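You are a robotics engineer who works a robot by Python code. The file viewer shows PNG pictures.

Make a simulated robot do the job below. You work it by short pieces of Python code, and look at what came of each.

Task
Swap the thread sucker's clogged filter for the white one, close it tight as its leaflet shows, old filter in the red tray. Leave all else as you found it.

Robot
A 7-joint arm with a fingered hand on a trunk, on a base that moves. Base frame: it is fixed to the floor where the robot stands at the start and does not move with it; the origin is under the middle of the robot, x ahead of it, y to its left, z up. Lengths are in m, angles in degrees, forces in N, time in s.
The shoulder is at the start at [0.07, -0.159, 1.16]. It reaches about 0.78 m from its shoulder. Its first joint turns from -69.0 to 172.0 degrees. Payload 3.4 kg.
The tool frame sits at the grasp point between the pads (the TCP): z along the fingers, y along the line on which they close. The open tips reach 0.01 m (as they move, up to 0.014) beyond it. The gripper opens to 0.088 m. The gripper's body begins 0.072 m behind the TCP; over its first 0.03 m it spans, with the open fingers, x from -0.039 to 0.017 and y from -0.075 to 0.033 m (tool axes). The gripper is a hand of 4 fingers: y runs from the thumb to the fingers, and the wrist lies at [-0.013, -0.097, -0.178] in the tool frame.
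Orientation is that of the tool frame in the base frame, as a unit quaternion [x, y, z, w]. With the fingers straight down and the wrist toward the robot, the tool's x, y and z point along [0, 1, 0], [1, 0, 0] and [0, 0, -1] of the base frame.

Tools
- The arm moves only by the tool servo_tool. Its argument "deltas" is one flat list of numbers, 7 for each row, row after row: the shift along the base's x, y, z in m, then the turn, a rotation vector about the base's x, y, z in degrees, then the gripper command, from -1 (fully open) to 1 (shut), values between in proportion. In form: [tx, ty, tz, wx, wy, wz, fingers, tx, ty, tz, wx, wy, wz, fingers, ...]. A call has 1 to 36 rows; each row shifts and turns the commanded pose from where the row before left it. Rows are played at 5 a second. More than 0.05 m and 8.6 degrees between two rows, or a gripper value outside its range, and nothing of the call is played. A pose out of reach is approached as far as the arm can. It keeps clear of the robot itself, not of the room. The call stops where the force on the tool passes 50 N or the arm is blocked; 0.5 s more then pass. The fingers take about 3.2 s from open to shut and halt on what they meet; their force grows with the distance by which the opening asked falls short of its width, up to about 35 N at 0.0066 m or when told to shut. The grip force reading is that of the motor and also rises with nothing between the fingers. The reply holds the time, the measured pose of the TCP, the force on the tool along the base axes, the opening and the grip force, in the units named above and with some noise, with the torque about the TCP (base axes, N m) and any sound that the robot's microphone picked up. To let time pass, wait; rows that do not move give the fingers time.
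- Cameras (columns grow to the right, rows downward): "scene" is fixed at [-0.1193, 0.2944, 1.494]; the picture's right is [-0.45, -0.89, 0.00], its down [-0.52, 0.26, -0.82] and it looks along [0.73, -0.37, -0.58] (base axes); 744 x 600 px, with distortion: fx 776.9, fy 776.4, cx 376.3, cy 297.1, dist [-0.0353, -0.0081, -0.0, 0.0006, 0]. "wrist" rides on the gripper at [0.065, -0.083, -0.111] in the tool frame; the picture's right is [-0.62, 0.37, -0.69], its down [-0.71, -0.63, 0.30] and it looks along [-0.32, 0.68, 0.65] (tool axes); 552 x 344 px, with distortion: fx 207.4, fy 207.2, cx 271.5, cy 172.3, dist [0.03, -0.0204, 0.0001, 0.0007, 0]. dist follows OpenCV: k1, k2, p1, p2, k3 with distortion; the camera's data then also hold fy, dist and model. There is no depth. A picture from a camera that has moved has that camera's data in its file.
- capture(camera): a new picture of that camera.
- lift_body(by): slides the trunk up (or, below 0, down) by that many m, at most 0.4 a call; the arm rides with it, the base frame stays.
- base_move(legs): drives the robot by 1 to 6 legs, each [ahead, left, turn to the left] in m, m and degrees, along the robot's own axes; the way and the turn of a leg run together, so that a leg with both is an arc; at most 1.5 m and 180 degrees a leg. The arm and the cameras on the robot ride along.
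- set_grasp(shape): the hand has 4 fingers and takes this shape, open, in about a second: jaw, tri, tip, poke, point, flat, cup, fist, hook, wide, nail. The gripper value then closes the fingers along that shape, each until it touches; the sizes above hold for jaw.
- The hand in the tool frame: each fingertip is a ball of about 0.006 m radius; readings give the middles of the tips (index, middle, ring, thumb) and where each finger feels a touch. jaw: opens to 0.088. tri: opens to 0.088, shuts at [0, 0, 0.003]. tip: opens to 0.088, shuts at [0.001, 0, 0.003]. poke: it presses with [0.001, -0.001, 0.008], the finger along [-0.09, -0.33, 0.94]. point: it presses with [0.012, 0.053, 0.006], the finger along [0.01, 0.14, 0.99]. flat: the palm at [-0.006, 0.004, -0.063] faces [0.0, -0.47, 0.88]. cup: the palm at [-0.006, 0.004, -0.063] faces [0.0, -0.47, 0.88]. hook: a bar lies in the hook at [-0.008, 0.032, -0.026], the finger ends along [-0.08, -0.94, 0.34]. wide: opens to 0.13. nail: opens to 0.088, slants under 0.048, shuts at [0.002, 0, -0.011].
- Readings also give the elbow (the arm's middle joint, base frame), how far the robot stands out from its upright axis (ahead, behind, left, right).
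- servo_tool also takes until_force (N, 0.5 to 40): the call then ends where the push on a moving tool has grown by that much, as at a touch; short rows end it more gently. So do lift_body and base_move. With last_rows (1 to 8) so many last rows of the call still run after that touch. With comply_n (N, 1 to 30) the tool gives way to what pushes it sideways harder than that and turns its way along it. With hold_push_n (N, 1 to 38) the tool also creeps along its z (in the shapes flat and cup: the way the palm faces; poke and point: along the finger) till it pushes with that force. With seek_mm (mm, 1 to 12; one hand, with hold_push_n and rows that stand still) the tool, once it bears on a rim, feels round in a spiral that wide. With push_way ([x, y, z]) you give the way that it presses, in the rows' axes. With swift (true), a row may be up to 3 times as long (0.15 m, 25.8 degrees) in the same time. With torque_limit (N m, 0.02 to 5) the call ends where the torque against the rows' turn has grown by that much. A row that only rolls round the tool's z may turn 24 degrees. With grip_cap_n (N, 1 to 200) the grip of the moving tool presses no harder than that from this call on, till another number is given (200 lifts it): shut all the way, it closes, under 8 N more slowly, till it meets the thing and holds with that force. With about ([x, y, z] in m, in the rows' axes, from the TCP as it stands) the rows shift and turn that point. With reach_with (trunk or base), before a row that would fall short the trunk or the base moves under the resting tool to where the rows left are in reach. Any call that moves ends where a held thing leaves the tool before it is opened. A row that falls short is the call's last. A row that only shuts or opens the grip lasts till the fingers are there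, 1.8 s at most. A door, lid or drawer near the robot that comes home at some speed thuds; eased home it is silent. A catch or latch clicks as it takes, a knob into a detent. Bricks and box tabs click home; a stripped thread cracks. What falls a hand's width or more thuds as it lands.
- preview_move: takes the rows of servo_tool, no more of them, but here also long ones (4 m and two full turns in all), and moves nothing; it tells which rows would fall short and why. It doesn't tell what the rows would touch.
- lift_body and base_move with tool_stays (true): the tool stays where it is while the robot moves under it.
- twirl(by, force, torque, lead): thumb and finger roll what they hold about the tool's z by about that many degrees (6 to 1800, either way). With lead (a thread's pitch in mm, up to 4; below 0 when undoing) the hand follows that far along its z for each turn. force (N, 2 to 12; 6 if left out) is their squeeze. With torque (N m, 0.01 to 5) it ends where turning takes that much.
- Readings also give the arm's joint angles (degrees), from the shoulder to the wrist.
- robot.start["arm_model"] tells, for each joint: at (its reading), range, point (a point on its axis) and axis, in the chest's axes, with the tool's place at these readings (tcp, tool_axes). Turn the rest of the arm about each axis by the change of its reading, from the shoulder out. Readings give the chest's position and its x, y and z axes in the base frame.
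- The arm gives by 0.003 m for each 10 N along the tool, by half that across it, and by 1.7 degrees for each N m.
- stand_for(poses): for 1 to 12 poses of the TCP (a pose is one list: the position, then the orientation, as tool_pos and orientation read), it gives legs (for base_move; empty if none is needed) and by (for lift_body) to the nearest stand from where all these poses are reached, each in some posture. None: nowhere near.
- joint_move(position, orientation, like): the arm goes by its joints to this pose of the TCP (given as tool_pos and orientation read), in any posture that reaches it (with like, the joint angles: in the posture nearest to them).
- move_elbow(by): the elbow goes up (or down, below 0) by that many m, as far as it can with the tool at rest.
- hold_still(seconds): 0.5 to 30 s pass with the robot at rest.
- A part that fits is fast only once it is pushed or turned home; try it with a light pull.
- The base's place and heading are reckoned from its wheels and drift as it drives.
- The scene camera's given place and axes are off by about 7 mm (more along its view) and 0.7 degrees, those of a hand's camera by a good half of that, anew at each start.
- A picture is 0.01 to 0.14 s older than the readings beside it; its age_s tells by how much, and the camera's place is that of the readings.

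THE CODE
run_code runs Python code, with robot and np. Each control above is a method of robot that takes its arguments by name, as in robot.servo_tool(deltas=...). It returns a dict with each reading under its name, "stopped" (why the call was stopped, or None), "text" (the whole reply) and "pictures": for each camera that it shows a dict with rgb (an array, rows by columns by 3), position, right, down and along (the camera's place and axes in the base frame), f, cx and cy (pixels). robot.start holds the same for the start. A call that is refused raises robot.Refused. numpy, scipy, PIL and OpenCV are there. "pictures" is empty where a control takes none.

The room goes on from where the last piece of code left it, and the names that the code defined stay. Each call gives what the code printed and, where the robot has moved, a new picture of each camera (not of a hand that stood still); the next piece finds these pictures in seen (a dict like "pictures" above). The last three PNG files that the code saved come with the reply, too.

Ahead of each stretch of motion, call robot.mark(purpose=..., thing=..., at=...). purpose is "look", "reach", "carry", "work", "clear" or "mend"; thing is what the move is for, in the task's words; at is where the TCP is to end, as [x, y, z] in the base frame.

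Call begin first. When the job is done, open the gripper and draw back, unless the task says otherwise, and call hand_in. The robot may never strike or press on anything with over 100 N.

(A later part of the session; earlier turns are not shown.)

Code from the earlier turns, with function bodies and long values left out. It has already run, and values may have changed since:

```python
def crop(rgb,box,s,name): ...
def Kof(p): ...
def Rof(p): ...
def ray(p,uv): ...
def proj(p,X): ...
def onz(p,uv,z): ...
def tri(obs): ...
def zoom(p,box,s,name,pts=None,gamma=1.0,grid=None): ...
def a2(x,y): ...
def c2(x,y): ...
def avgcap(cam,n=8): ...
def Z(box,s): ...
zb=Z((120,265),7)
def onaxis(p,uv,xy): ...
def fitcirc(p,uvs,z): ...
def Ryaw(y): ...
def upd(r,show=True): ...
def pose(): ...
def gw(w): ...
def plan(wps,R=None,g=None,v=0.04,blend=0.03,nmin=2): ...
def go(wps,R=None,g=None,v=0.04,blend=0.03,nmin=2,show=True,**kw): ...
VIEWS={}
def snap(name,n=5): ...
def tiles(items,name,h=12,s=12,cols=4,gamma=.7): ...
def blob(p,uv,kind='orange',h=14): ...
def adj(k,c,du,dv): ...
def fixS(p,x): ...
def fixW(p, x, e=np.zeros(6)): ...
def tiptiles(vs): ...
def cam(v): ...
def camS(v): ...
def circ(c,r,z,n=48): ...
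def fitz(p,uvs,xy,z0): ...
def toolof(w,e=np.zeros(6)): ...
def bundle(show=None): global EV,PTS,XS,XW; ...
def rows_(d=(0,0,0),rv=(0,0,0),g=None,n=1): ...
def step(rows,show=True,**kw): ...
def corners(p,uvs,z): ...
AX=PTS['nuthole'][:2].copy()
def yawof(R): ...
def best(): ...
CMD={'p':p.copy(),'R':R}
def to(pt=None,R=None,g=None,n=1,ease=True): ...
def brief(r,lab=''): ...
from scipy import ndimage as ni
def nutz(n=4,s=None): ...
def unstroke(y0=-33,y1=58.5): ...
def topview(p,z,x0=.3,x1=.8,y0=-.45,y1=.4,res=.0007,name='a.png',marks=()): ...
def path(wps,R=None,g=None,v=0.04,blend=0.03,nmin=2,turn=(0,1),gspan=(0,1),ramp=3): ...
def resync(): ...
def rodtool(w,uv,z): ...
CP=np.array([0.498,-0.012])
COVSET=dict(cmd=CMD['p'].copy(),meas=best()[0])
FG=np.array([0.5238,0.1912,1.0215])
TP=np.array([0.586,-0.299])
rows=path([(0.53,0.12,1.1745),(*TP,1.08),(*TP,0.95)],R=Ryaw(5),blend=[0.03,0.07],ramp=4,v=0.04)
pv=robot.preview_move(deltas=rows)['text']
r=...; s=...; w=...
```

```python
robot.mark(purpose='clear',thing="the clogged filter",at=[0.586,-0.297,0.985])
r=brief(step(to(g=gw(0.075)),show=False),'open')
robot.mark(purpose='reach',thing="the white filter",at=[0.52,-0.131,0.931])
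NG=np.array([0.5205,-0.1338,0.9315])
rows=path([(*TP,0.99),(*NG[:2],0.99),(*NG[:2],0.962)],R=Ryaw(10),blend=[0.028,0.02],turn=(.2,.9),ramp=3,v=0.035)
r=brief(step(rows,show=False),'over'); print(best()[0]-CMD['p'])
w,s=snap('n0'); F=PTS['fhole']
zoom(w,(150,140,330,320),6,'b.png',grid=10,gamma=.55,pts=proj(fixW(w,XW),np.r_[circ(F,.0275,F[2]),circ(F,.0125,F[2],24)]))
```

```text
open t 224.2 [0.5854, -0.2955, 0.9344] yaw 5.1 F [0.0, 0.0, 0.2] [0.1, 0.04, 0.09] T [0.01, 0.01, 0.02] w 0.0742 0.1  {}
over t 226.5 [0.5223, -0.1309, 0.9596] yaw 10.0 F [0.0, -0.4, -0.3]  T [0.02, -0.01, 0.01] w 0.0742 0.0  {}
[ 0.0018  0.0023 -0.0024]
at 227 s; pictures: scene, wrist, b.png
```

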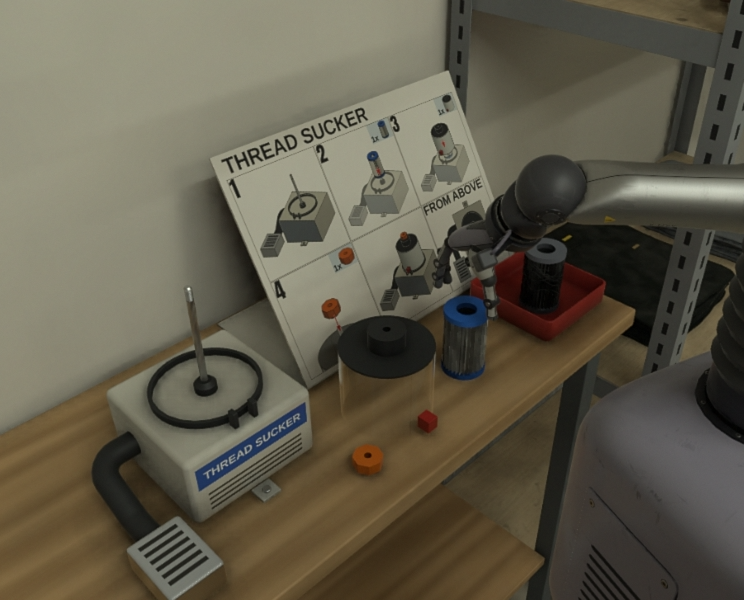

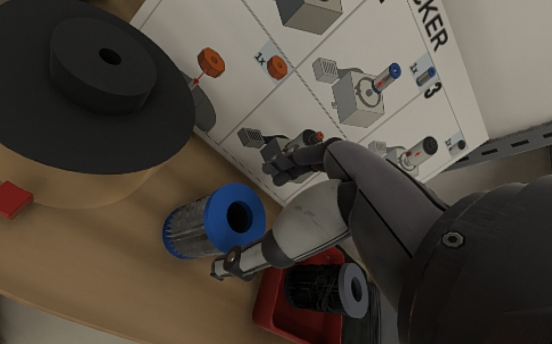

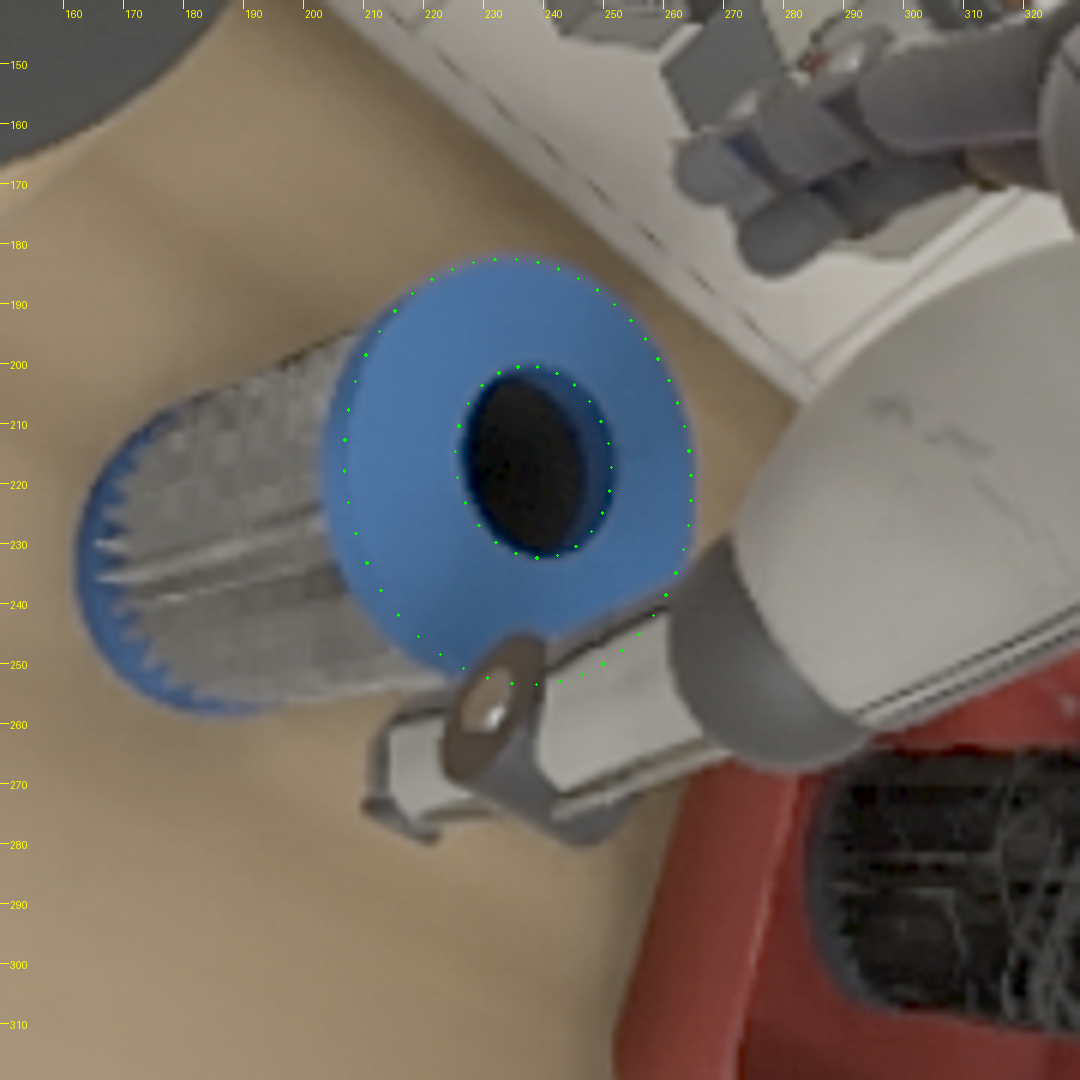

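```python
NG=np.array([0.5200,-0.1338,0.932])
r=brief(step(to(NG,n=4),show=False),'down'); print(best()[0]-CMD['p'])
r=brief(step(to(g=gw(0.038))+to(n=2),show=False,grip_cap_n=10),'shut'); snap('n1')
if r['width']>0.042:
    robot.mark(purpose='carry',thing="the white filter",at=[0.523,0.1935,1.021])
    rows=path([(*NG[:2],1.10),(0.523,0.10,1.175),(*FG[:2],1.175),(*FG[:2],1.166)],R=Ryaw(17),blend=[0.05,0.04,0.006],turn=(.2,.9),ramp=4,v=0.04)
    r=brief(step(rows,show=False),'carry'); print(best()[0]-CMD['p'])
w,s=snap('n2'); zoom(w,(150,140,330,320),6,'b.png',grid=10,gamma=.55); zoom(s,(90,100,290,440),3.5,'c.png',grid=10,gamma=.6,pts=proj(cam('S'),np.r_[circ(AX,.0275,best()[0][2]-.080),circ(AX,.0275,best()[0][2]+.01)]))
```

```text
down t 227.8 [0.5199, -0.1315, 0.931] yaw 10.0 F [-0.3, 0.5, -0.7]  T [-0.03, 0.0, -0.03] w 0.0742 0.1  {}
[ 0.0002  0.0026 -0.0014]
shut t 229.4 [0.5199, -0.1316, 0.9308] yaw 10.0 F [0.5, -0.4, -0.1] [-0.1, -0.01, -0.02] T [0.01, -0.03, -0.01] w 0.0481 10.0  {'touch': [[0.0054, 0.0256, 0.0032], [-0.0071, 0.0268, 0.0032], None, [-0.0012, -0.0269, 0.003]]}
carry t 233.9 [0.5241, 0.192, 1.1665] yaw 17.1 F [0.2, -0.4, 0.3]  T [0.01, -0.01, -0.02] w 0.0477 10.3  {'touch': [[0.0058, 0.0267, 0.0028], [-0.0067, 0.0273, 0.0034], None, [0.0, -0.0267, 0.0015]]}
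[ 0.0006 -0.0001  0.0006]
at 234 s; pictures: scene, wrist, b.png, c.png
```

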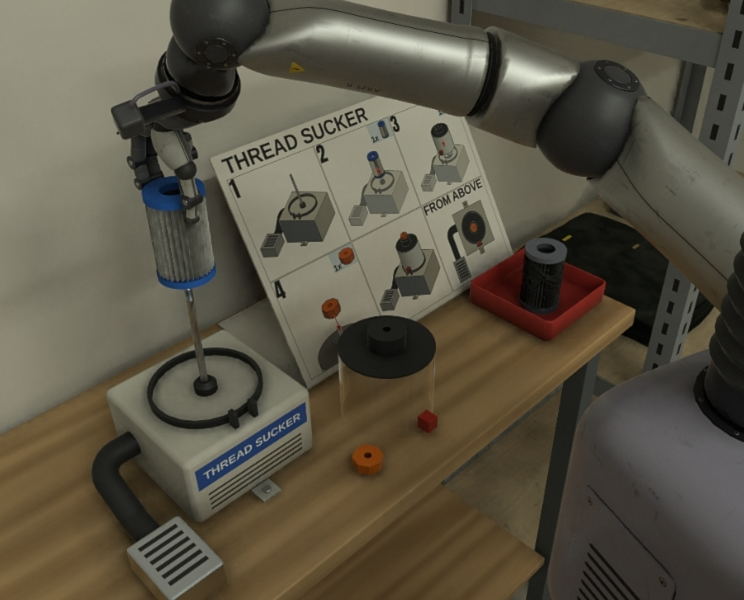

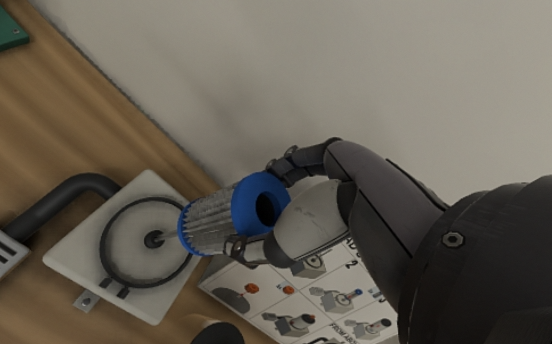

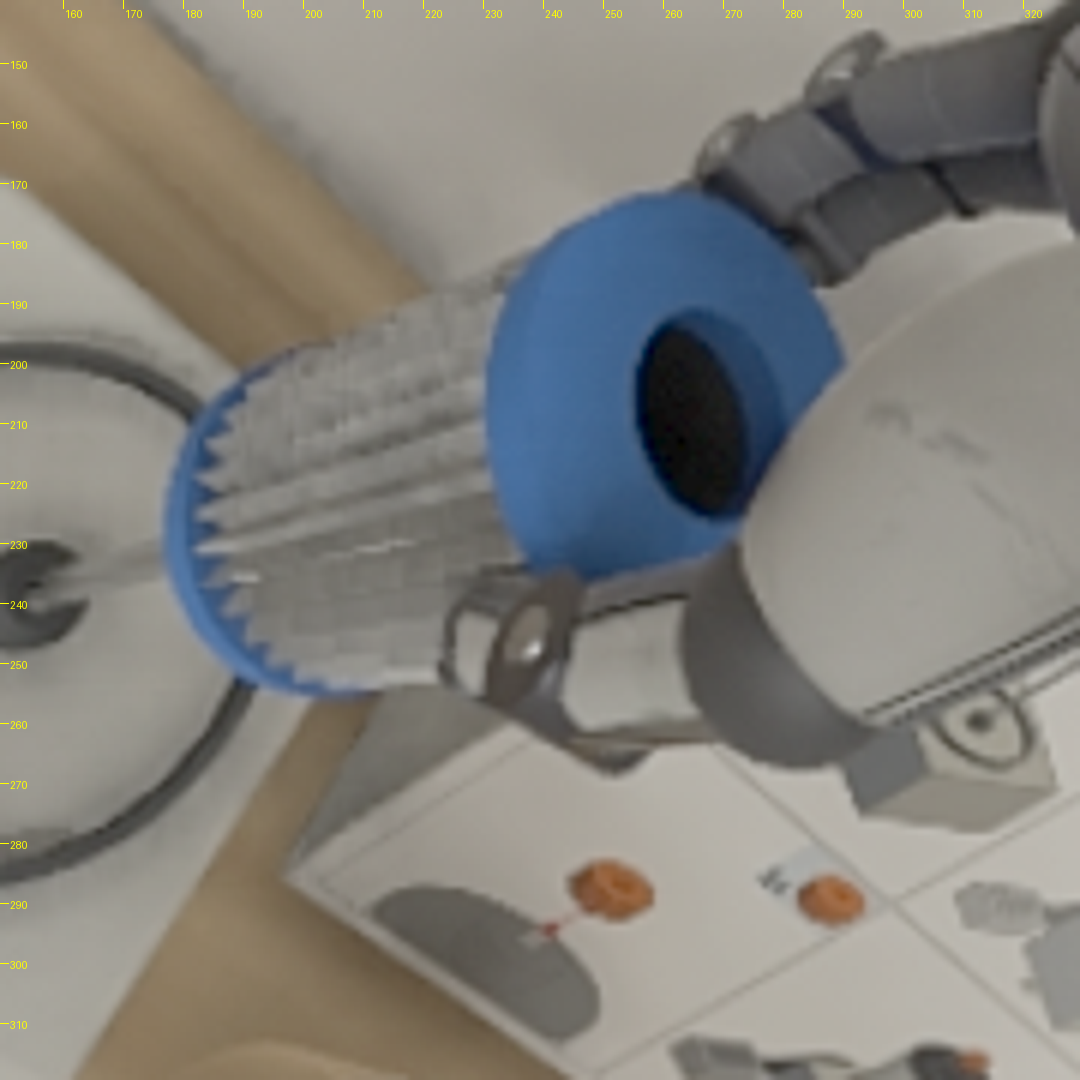

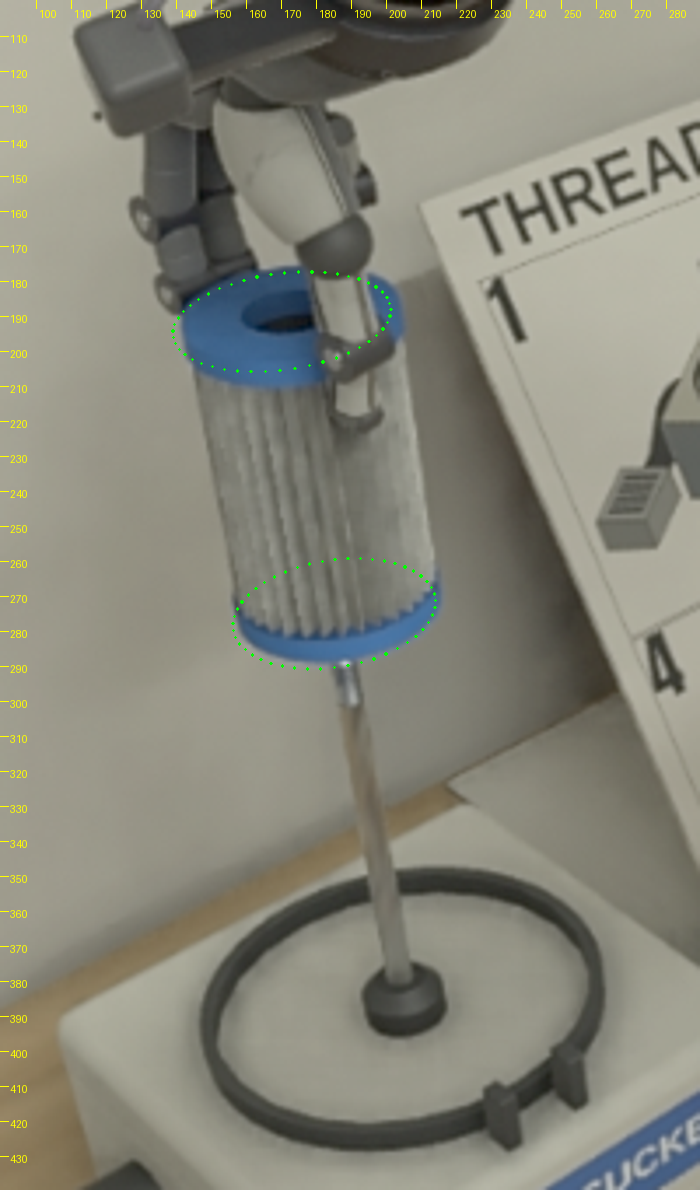

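```python
q=FG[:2]+[-0.0005,0.0012]
r=brief(step(path([(*q,1.15),(*q,1.043)],v=0.018,ramp=2),show=False),'down'); print(best()[0]-CMD['p'])
w,s=snap('n3'); zoom(s,(130,240,280,420),6,'a.png',grid=10,gamma=.6,pts=proj(cam('S'),np.r_[circ(AX,.0275,best()[0][2]-.079),circ(AX,.0275,best()[0][2]+.011)]))
r=brief(step(to((*q,1.014),n=9,ease=False),show=False,until_force=4),'seat'); CMD['p'][2]=best()[0][2]
w,s=snap('n4'); zoom(w,(150,140,330,320),6,'b.png',grid=10,gamma=.55); zoom(s,(130,240,280,420),6,'c.png',grid=10,gamma=.6,pts=proj(cam('S'),np.r_[circ(AX,.0275,.9413),circ(AX,.0275,1.0313)]))
```

```text
down t 236.1 [0.5243, 0.1942, 1.0416] yaw 17.1 F [0.1, -0.1, -0.5]  T [-0.02, 0.01, 0.05] w 0.0477 9.9  {'touch': [[0.007, 0.0259, 0.003], [-0.0065, 0.0272, 0.0029], None, [0.0001, -0.027, 0.0032]]}
[ 0.0011  0.0013 -0.0016]
seat t 238.6 [0.5232, 0.1955, 1.0203] yaw 17.2 F [-2.0, -0.2, 1.0]  T [0.0, 0.03, 0.01] w 0.0479 9.7 stopped in row 9: the force on the tool changed by as much as was asked; the commanded pose now lies on the row's line, as far along as the tool got {'touch': [[0.0075, 0.0261, 0.0032], [-0.0066, 0.0273, 0.003], None, [-0.0011, -0.0272, 0.001]]}
at 239 s; pictures: scene, wrist, a.png, b.png, c.png
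```

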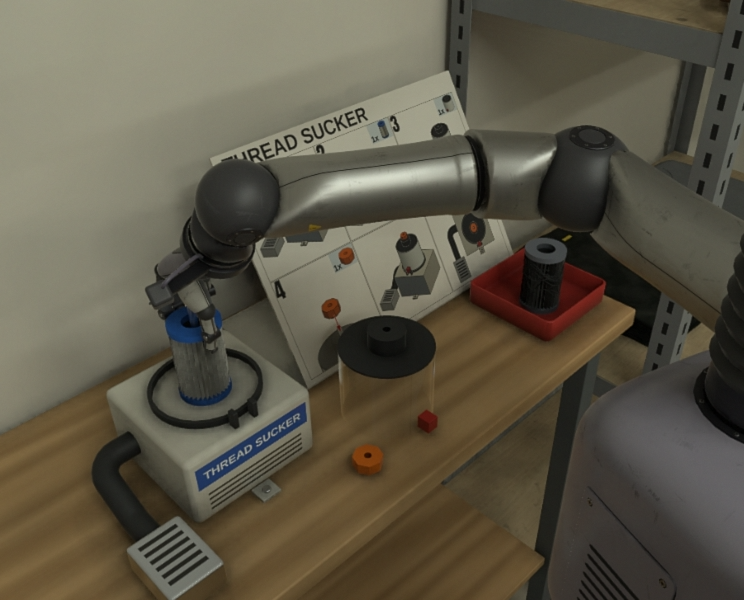

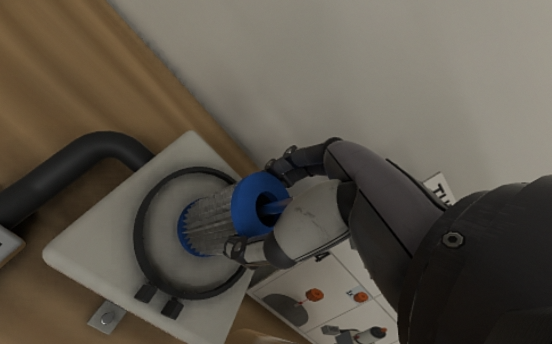

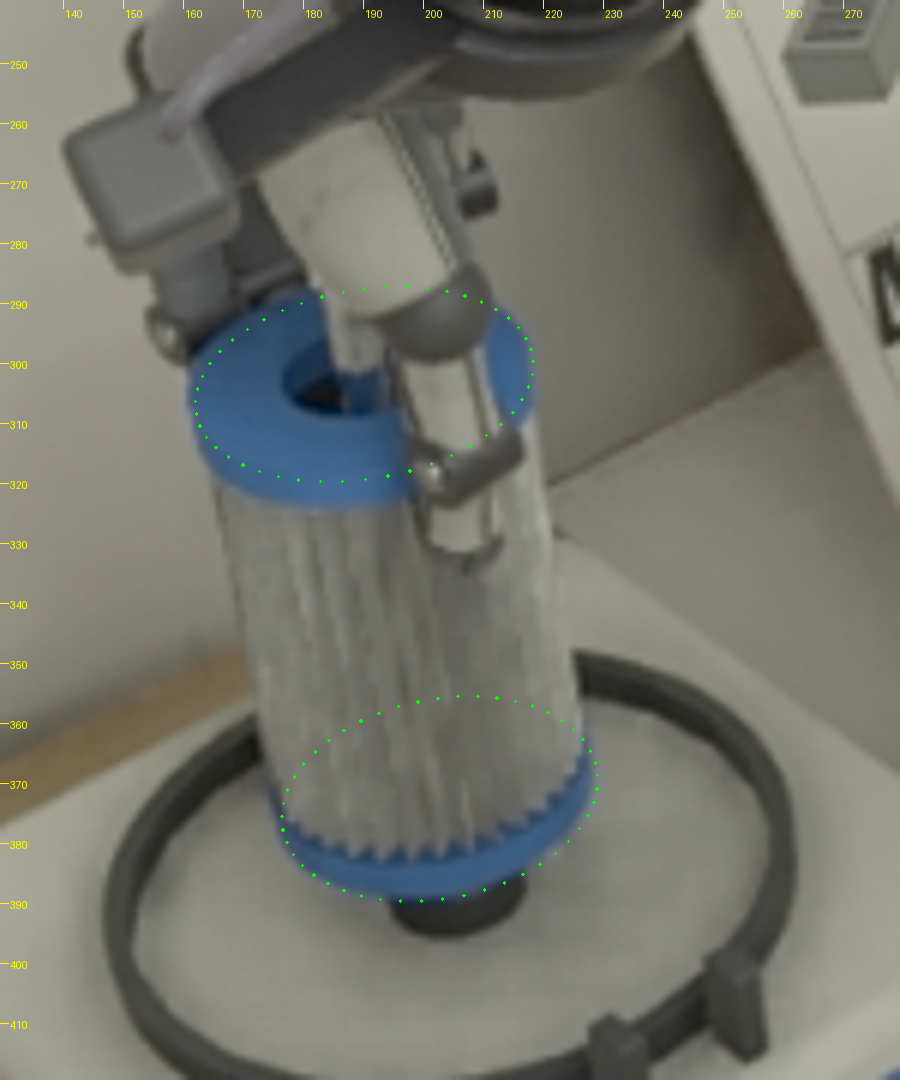

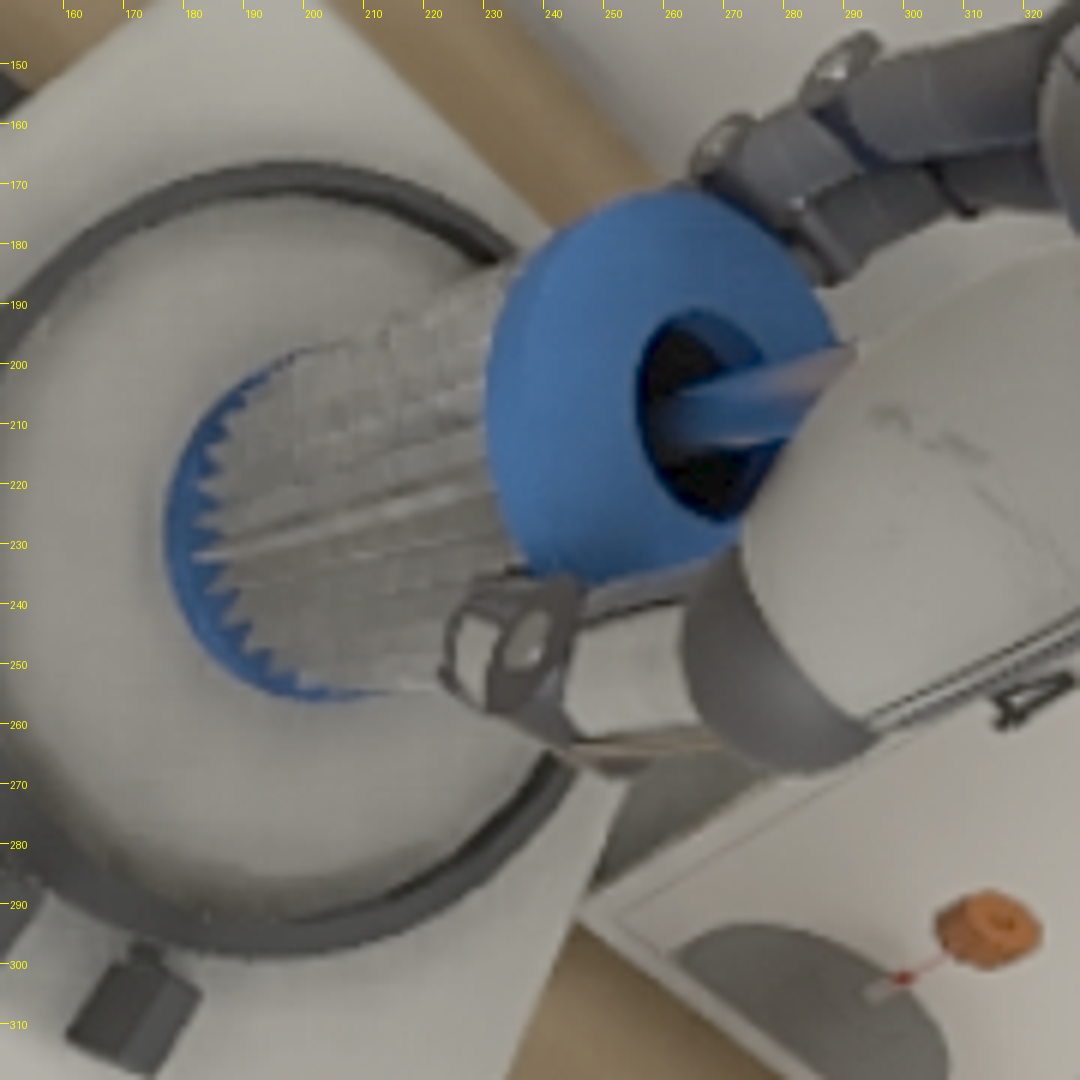

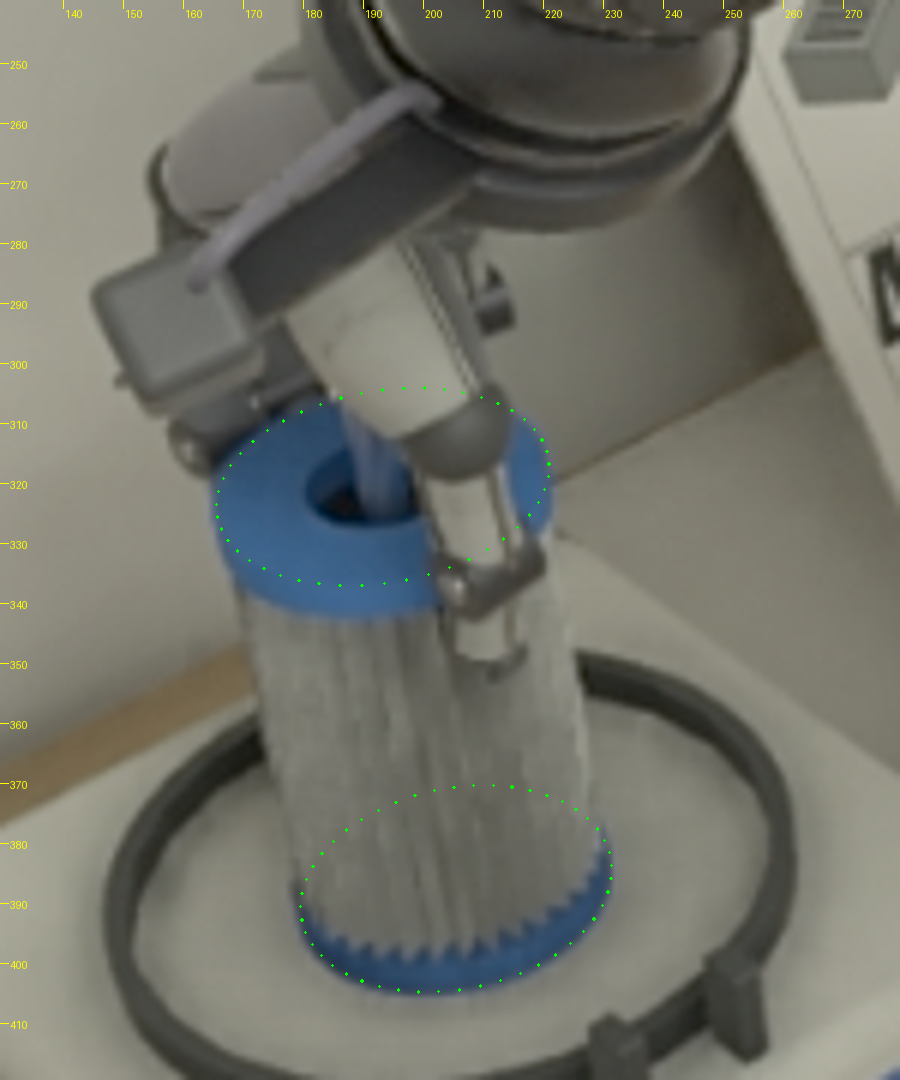

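```python
robot.mark(purpose='clear',thing="the white filter",at=[0.523,0.194,1.105])
r=brief(step(to(g=gw(0.074)),show=False),'open')
robot.mark(purpose='reach',thing="the thread sucker's cover",at=[0.499,-0.010,0.959])
rows=path([(*q,1.112),(0.515,0.12,1.112),(*CP,1.06),(*CP,0.985)],g=gw(0.062),blend=[0.02,0.04,0.05],gspan=(.35,.9),ramp=3,v=0.035)
rows+=to((*CP,0.9598),n=3)
r=brief(step(rows,show=False),'over'); print(best()[0],COVSET)
w,s=snap('c6')
def diffimg(a,b,box,s,name,gamma=.55):
    ga=a['rgb'].astype(float).mean(2); gb=b['rgb'].astype(float).mean(2); gb*=ga[box[1]:box[3],box[0]:box[2]].mean()/gb[box[1]:box[3],box[0]:box[2]].mean()
    zoom(np.clip(np.dstack([ga,gb,gb]),0,255).astype(np.uint8),box,s,name,gamma=gamma,grid=10)
def darkblob(p,uv,h=10):
    u,v=int(round(uv[0])),int(round(uv[1])); win=p['rgb'][v-h:v+h+1,u-h:u+h+1].astype(float)[...,0]
    bg=np.median(np.r_[win[0],win[-1],win[:,0],win[:,-1]]); lo=np.percentile(win,3); d=np.clip((bg-win)/(bg-lo)*2-.5,0,1)
    ys,xs=np.mgrid[v-h:v+h+1,u-h:u+h+1]; return np.array([(xs*d).sum()/d.sum(),(ys*d).sum()/d.sum()])
def redblob(p,box):
    sub=p['rgb'][box[1]:box[3],box[0]:box[2]].astype(float); m=(sub[...,0]>2.6*sub[...,1])&(sub[...,0]>40)
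    lab,n=ni.label(m); m=lab==(1+np.argmax(ni.sum(m,lab,range(1,n+1)))); ys,xs=np.nonzero(m); return np.array([xs.mean()+box[0],ys.mean()+box[1],m.sum()])
for v in('c3','c4','c5','c6'): print(v,darkblob(VIEWS[v][0],(264,209)),redblob(VIEWS[v][0],(120,265,185,325)))
diffimg(VIEWS['c5'][0],w,(120,140,330,340),5,'b.png'); zoom(s,(130,260,280,440),6,'c.png',grid=10,gamma=.6)
```

```text
open t 239.8 [0.5228, 0.1955, 1.0193] yaw 17.1 F [0.0, 0.3, -0.4] [-0.25, 0.07, 0.23] T [0.03, 0.0, 0.0] w 0.0747 0.1  {}
over t 244.2 [0.4968, -0.0096, 0.9601] yaw 17.1 F [0.3, 0.0, 0.8]  T [0.0, 0.01, -0.03] w 0.063 0.1  {}
[ 0.4972 -0.0096  0.9599] {'cmd': array([ 0.498 , -0.012 ,  0.9581]), 'meas': array([ 0.4988, -0.0106,  0.9581])}
c3 [263.7593 210.1432] [154.3078 295.6406 562.    ]
c4 [263.7979 210.1911] [154.7988 295.9766 512.    ]
c5 [263.7674 210.5898] [154.8027 296.082  512.    ]
c6 [263.6872 210.578 ] [155.3583 295.5906 508.    ]
at 244 s; pictures: scene, wrist, b.png, c.png
```

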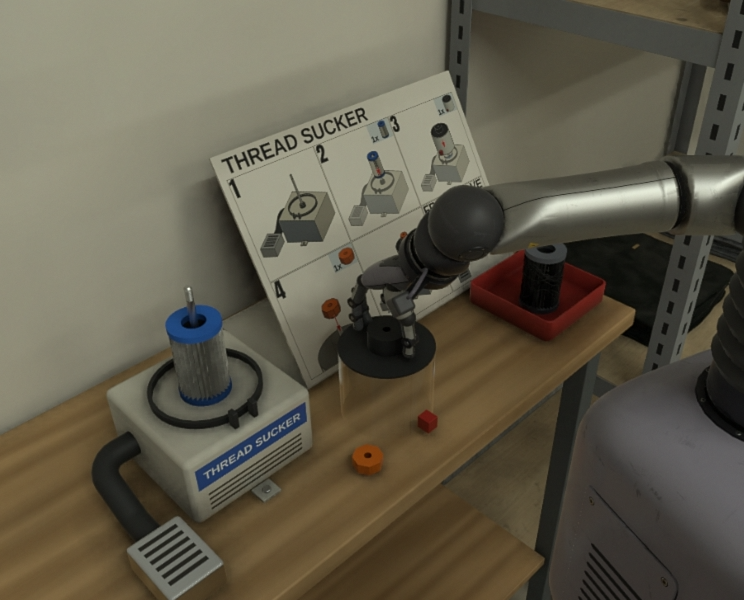

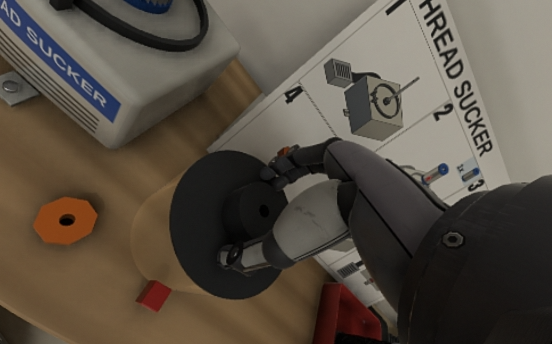

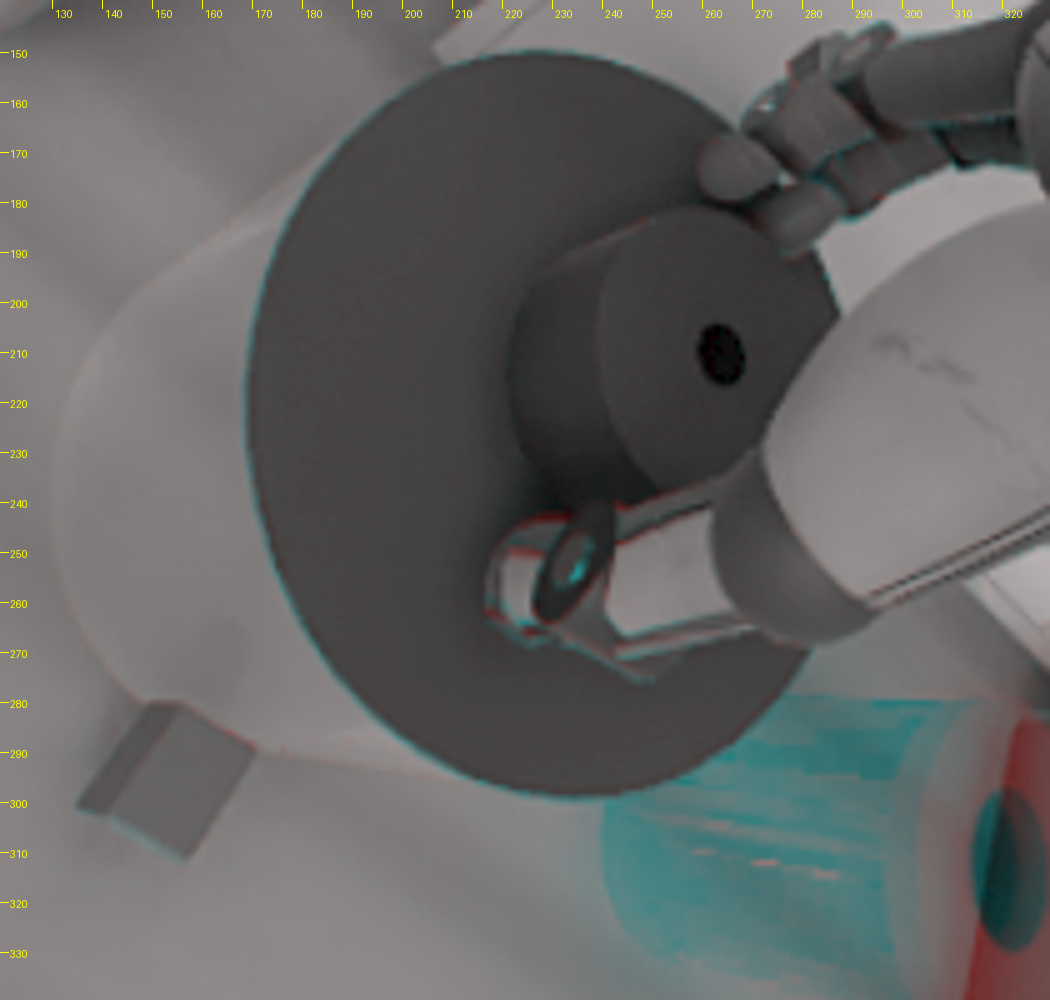

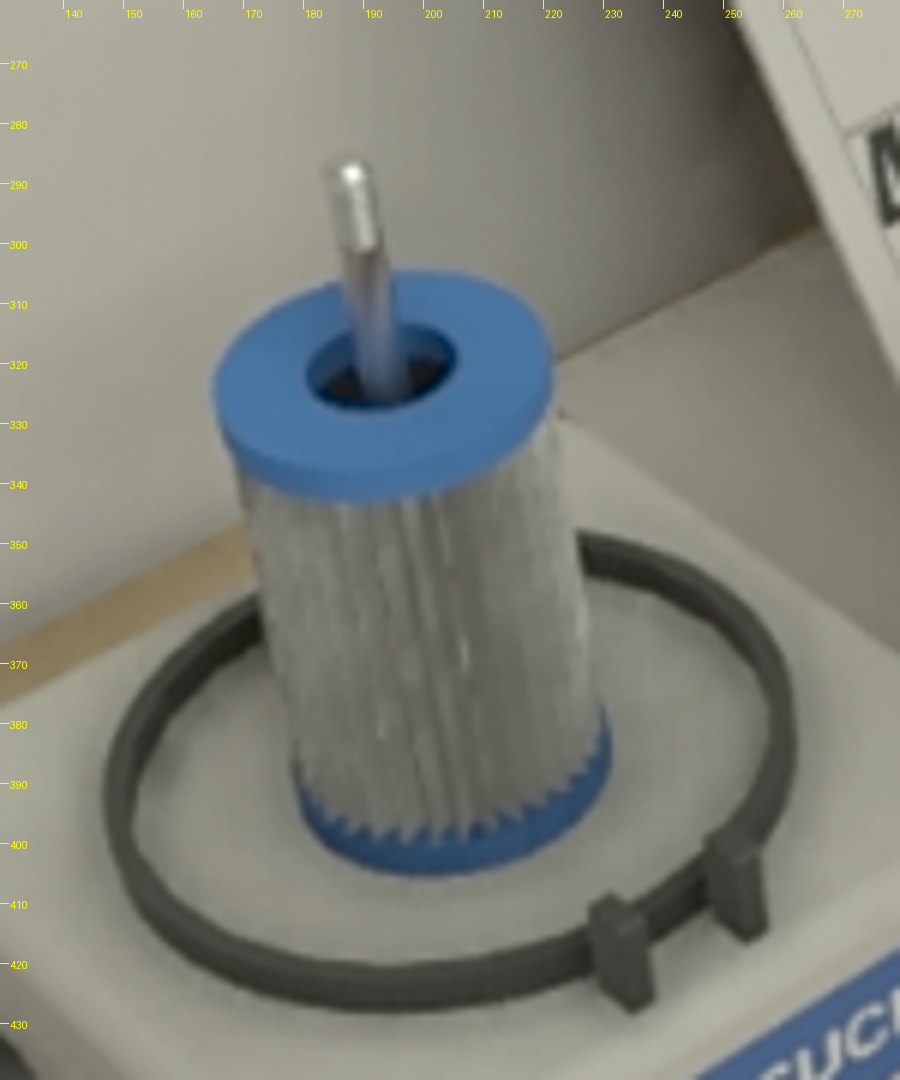

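```python
r=brief(step(to(g=gw(0.02))+to(n=2),show=False,grip_cap_n=15),'shut')
CQ=np.array([0.5225,0.1925])
if 0.03<r['width']<0.04:
    robot.mark(purpose='carry',thing="the thread sucker's cover",at=[0.523,0.194,1.049])
    rows=path([(*CP,1.207),(*CQ,1.207),(*CQ,1.19)],blend=[0.085,0.008],ramp=4,v=0.035)
    rows+=path([(*CQ,1.10)],v=0.02,ramp=2)
    r=brief(step(rows,show=False),'over'); print(best()[0])
w,s=snap('c7'); print(darkblob(w,(264,209)),redblob(w,(120,265,185,325)))
dz=best()[0][2]-1.0495
zoom(w,(80,140,330,344),4.5,'b.png',grid=10,gamma=.55); zoom(s,(120,220,280,440),5,'c.png',grid=10,gamma=.6,pts=proj(cam('S'),np.r_[circ(AX,.0555,1.0345+dz),[[*AX,1.0606+dz]]]))
```

```text
shut t 246.0 [0.4971, -0.0094, 0.9599] yaw 17.1 F [-0.2, -0.5, 0.5] [0.1, 0.22, 0.17] T [0.03, -0.07, 0.02] w 0.0354 10.1  {'touch': [[0.0065, 0.0177, 0.0032], [-0.0067, 0.0198, 0.0028], None, [-0.0004, -0.0212, 0.0025]]}
over t 251.3 [0.5237, 0.1954, 1.0976] yaw 17.1 F [-1.2, 0.3, -1.9]  T [0.0, -0.01, 0.03] w 0.0341 15.2  {'touch': [[0.0049, 0.0177, 0.003], [-0.0086, 0.0198, 0.0028], None, [-0.0013, -0.0216, 0.0023]]}
[0.5243 0.1943 1.0977]
[264.4944 210.7884] [155.8499 295.2495 513.    ]
at 251 s; pictures: scene, wrist, b.png, c.png
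```

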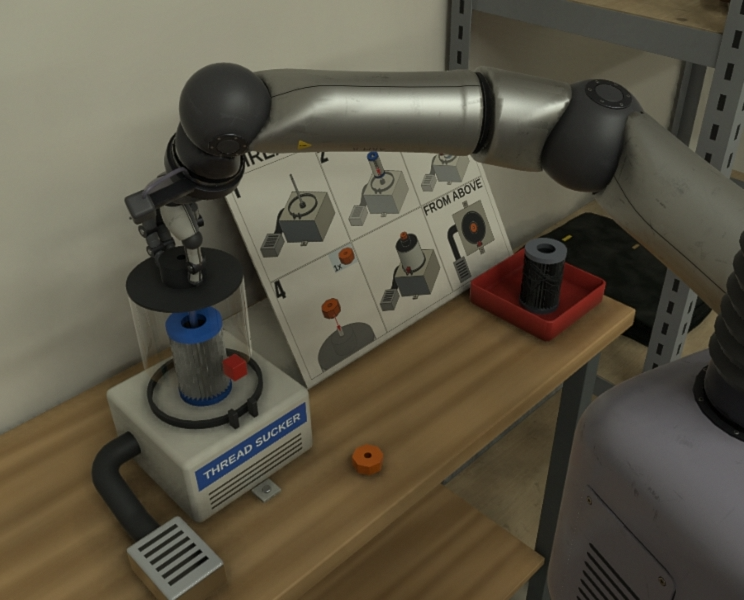

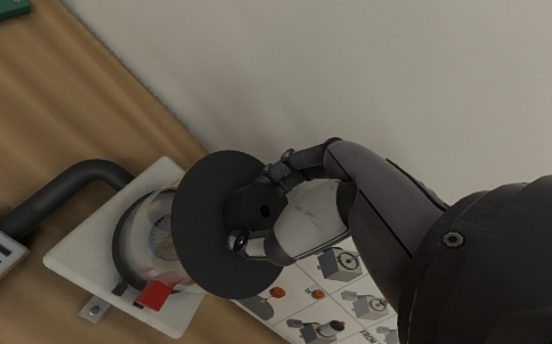

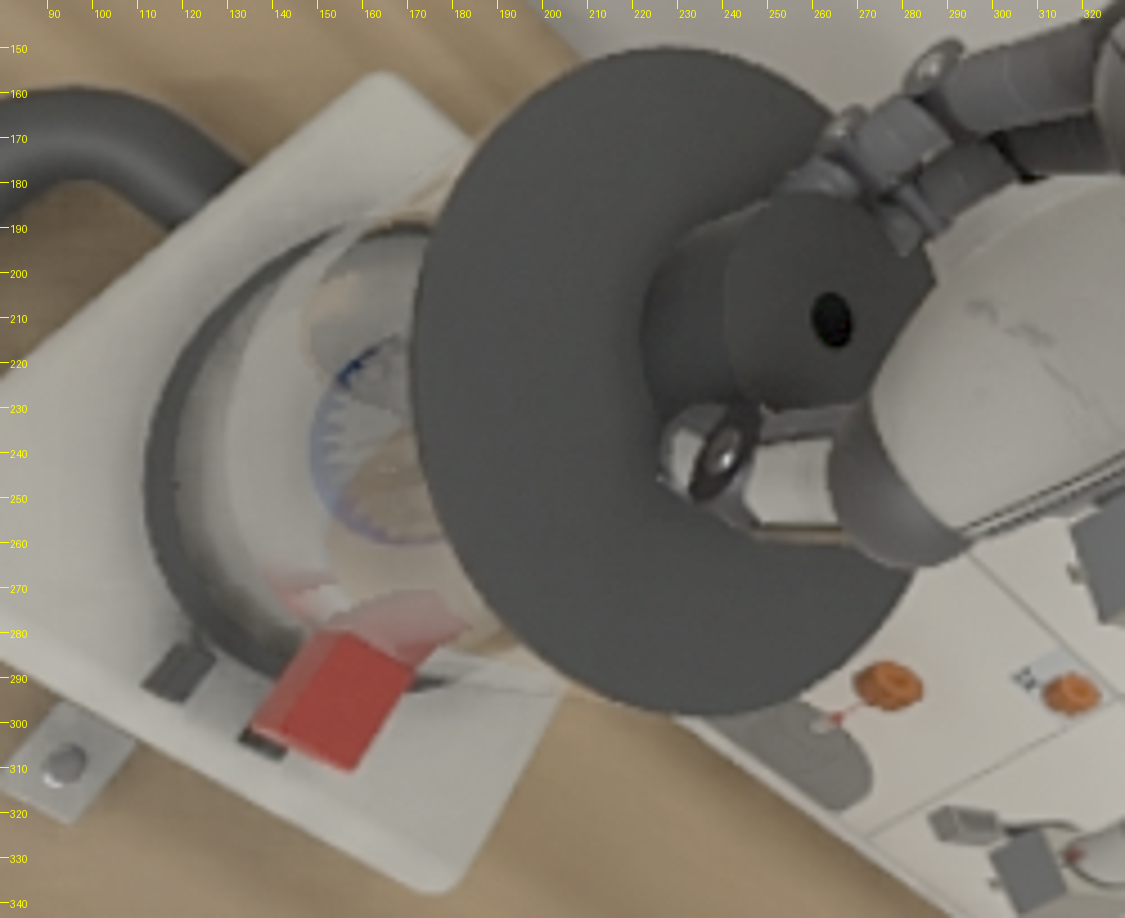

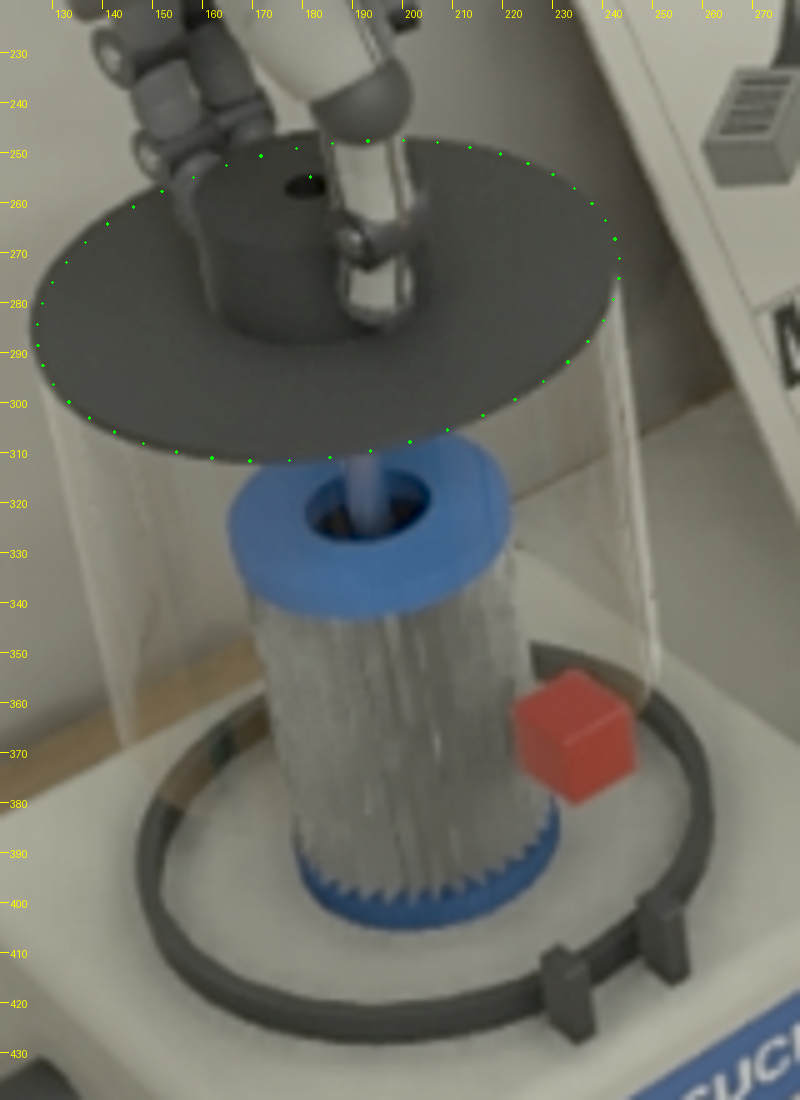

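```python
def refine(v,keys=('screw','n4','n4s')):
    pass
for v,uvs in(('c3',(164.5,156.5)),('c7',(180.3,256.2))):
    w,s=VIEWS[v]; us=darkblob(s,uvs,4); uw=darkblob(w,(264,210))
    print(v,us,uw,tri([(fixW(w,XW),uw),(cam('S'),us)]),w['tcp'],toolof(w)[0])
w=VIEWS['c7'][0]; c=fixW(w,XW)
for k in('n4','n4s'): pu=proj(c,PTS[k])[0]; print(k,pu,np.array(blob(c,pu))-pu)
w=VIEWS['c2'][0]; c=fixW(w,XW)
for k in('n4','n4s'): pu=proj(c,PTS[k])[0]; print(k,pu,np.array(blob(c,pu))-pu)
z6=Z((150,140),6); print('rod top',tri([(c,z6(778,398)),(cam('S'),(187.2,286.8))]),AX)
print('tab',redblob(VIEWS['c7'][1],(210,340,260,390)),redblob(VIEWS['c2'][1],(215,385,265,430)))
z5=Z((120,220),5); zz=Z((130,260),6)
for nm,a,b,z0 in(('now',z5(565,737),z5(628,712),dz),('start',zb(830,985),zb(915,945),0),('gripped',zz(653,878),zz(727,846),0)):
    P=np.array([onz(cam('S'),u,0.965+z0) for u in(a,b)]); m=P.mean(0)[:2]-AX; print(nm,P.mean(0),np.degrees(np.arctan2(-m[1],-m[0])),np.linalg.norm(m))
```

```text
c3 [164.39   156.6131] [263.7593 210.1432] (array([0.5211, 0.1923, 1.2112]), [0.0003, 0.0003]) [0.5219 0.195  1.2022] [0.5222 0.1935 1.2028]
c7 [180.8035 256.9083] [264.4944 210.7884] (array([0.5221, 0.1928, 1.1081]), [0.0011, 0.0011]) [0.5237 0.1954 1.0976] [0.525  0.1932 1.0978]
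n4 [276.8276 291.139 ] [0.6871 0.7287]
n4s [317.3155 292.6503] [0.6845 1.2577]
n4 [298.1325 292.4379] [ 0.6729 -0.0755]
n4s [341.8896 293.9514] [0.7635 0.4058]
rod top (array([0.5234, 0.1922, 1.0726]), [0.0007, 0.0007]) [0.5233 0.1925]
tab [234.7949 366.8608 395.    ] [241.6156 404.815  346.    ]
now [0.4581 0.168  1.0132] 20.568450597863276 0.06961148655174104
start [0.4565 0.1686 0.965 ] 19.650089727664824 0.0709785215358793
gripped [0.4552 0.1687 0.965 ] 19.263575083649084 0.07217937778885701
at 251 s; pictures: none, as the robot has not moved
```

```python
CQ=np.array([0.5225,0.1918])
r=brief(step(to((*CQ,1.092),n=2,ease=False)+to((*CQ,1.044),n=13,ease=False),show=False,until_force=6),'seat'); CMD['p'][2]=best()[0][2]; print(best()[0])
w,s=snap('c8')
zoom(w,(80,140,330,344),4.5,'b.png',grid=10,gamma=.55); zoom(s,(120,220,280,440),5,'c.png',grid=10,gamma=.6); diffimg(VIEWS['c0'][1],s,(130,260,280,440),6,'a.png')
```

```text
seat t 254.7 [0.5221, 0.1947, 1.0557] yaw 17.2 F [-0.3, 2.4, 0.1]  T [-0.05, 0.17, 0.0] w 0.0345 14.7 stopped in row 14: the force on the tool changed by as much as was asked; the commanded pose now lies on the row's line, as far along as the tool got {'touch': [[0.0061, 0.0183, 0.0028], [-0.0057, 0.0201, 0.0035], None, [-0.0011, -0.0226, 0.0018]]}
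[0.5224 0.1943 1.0563]
at 255 s; pictures: scene, wrist, b.png, c.png, a.png
```

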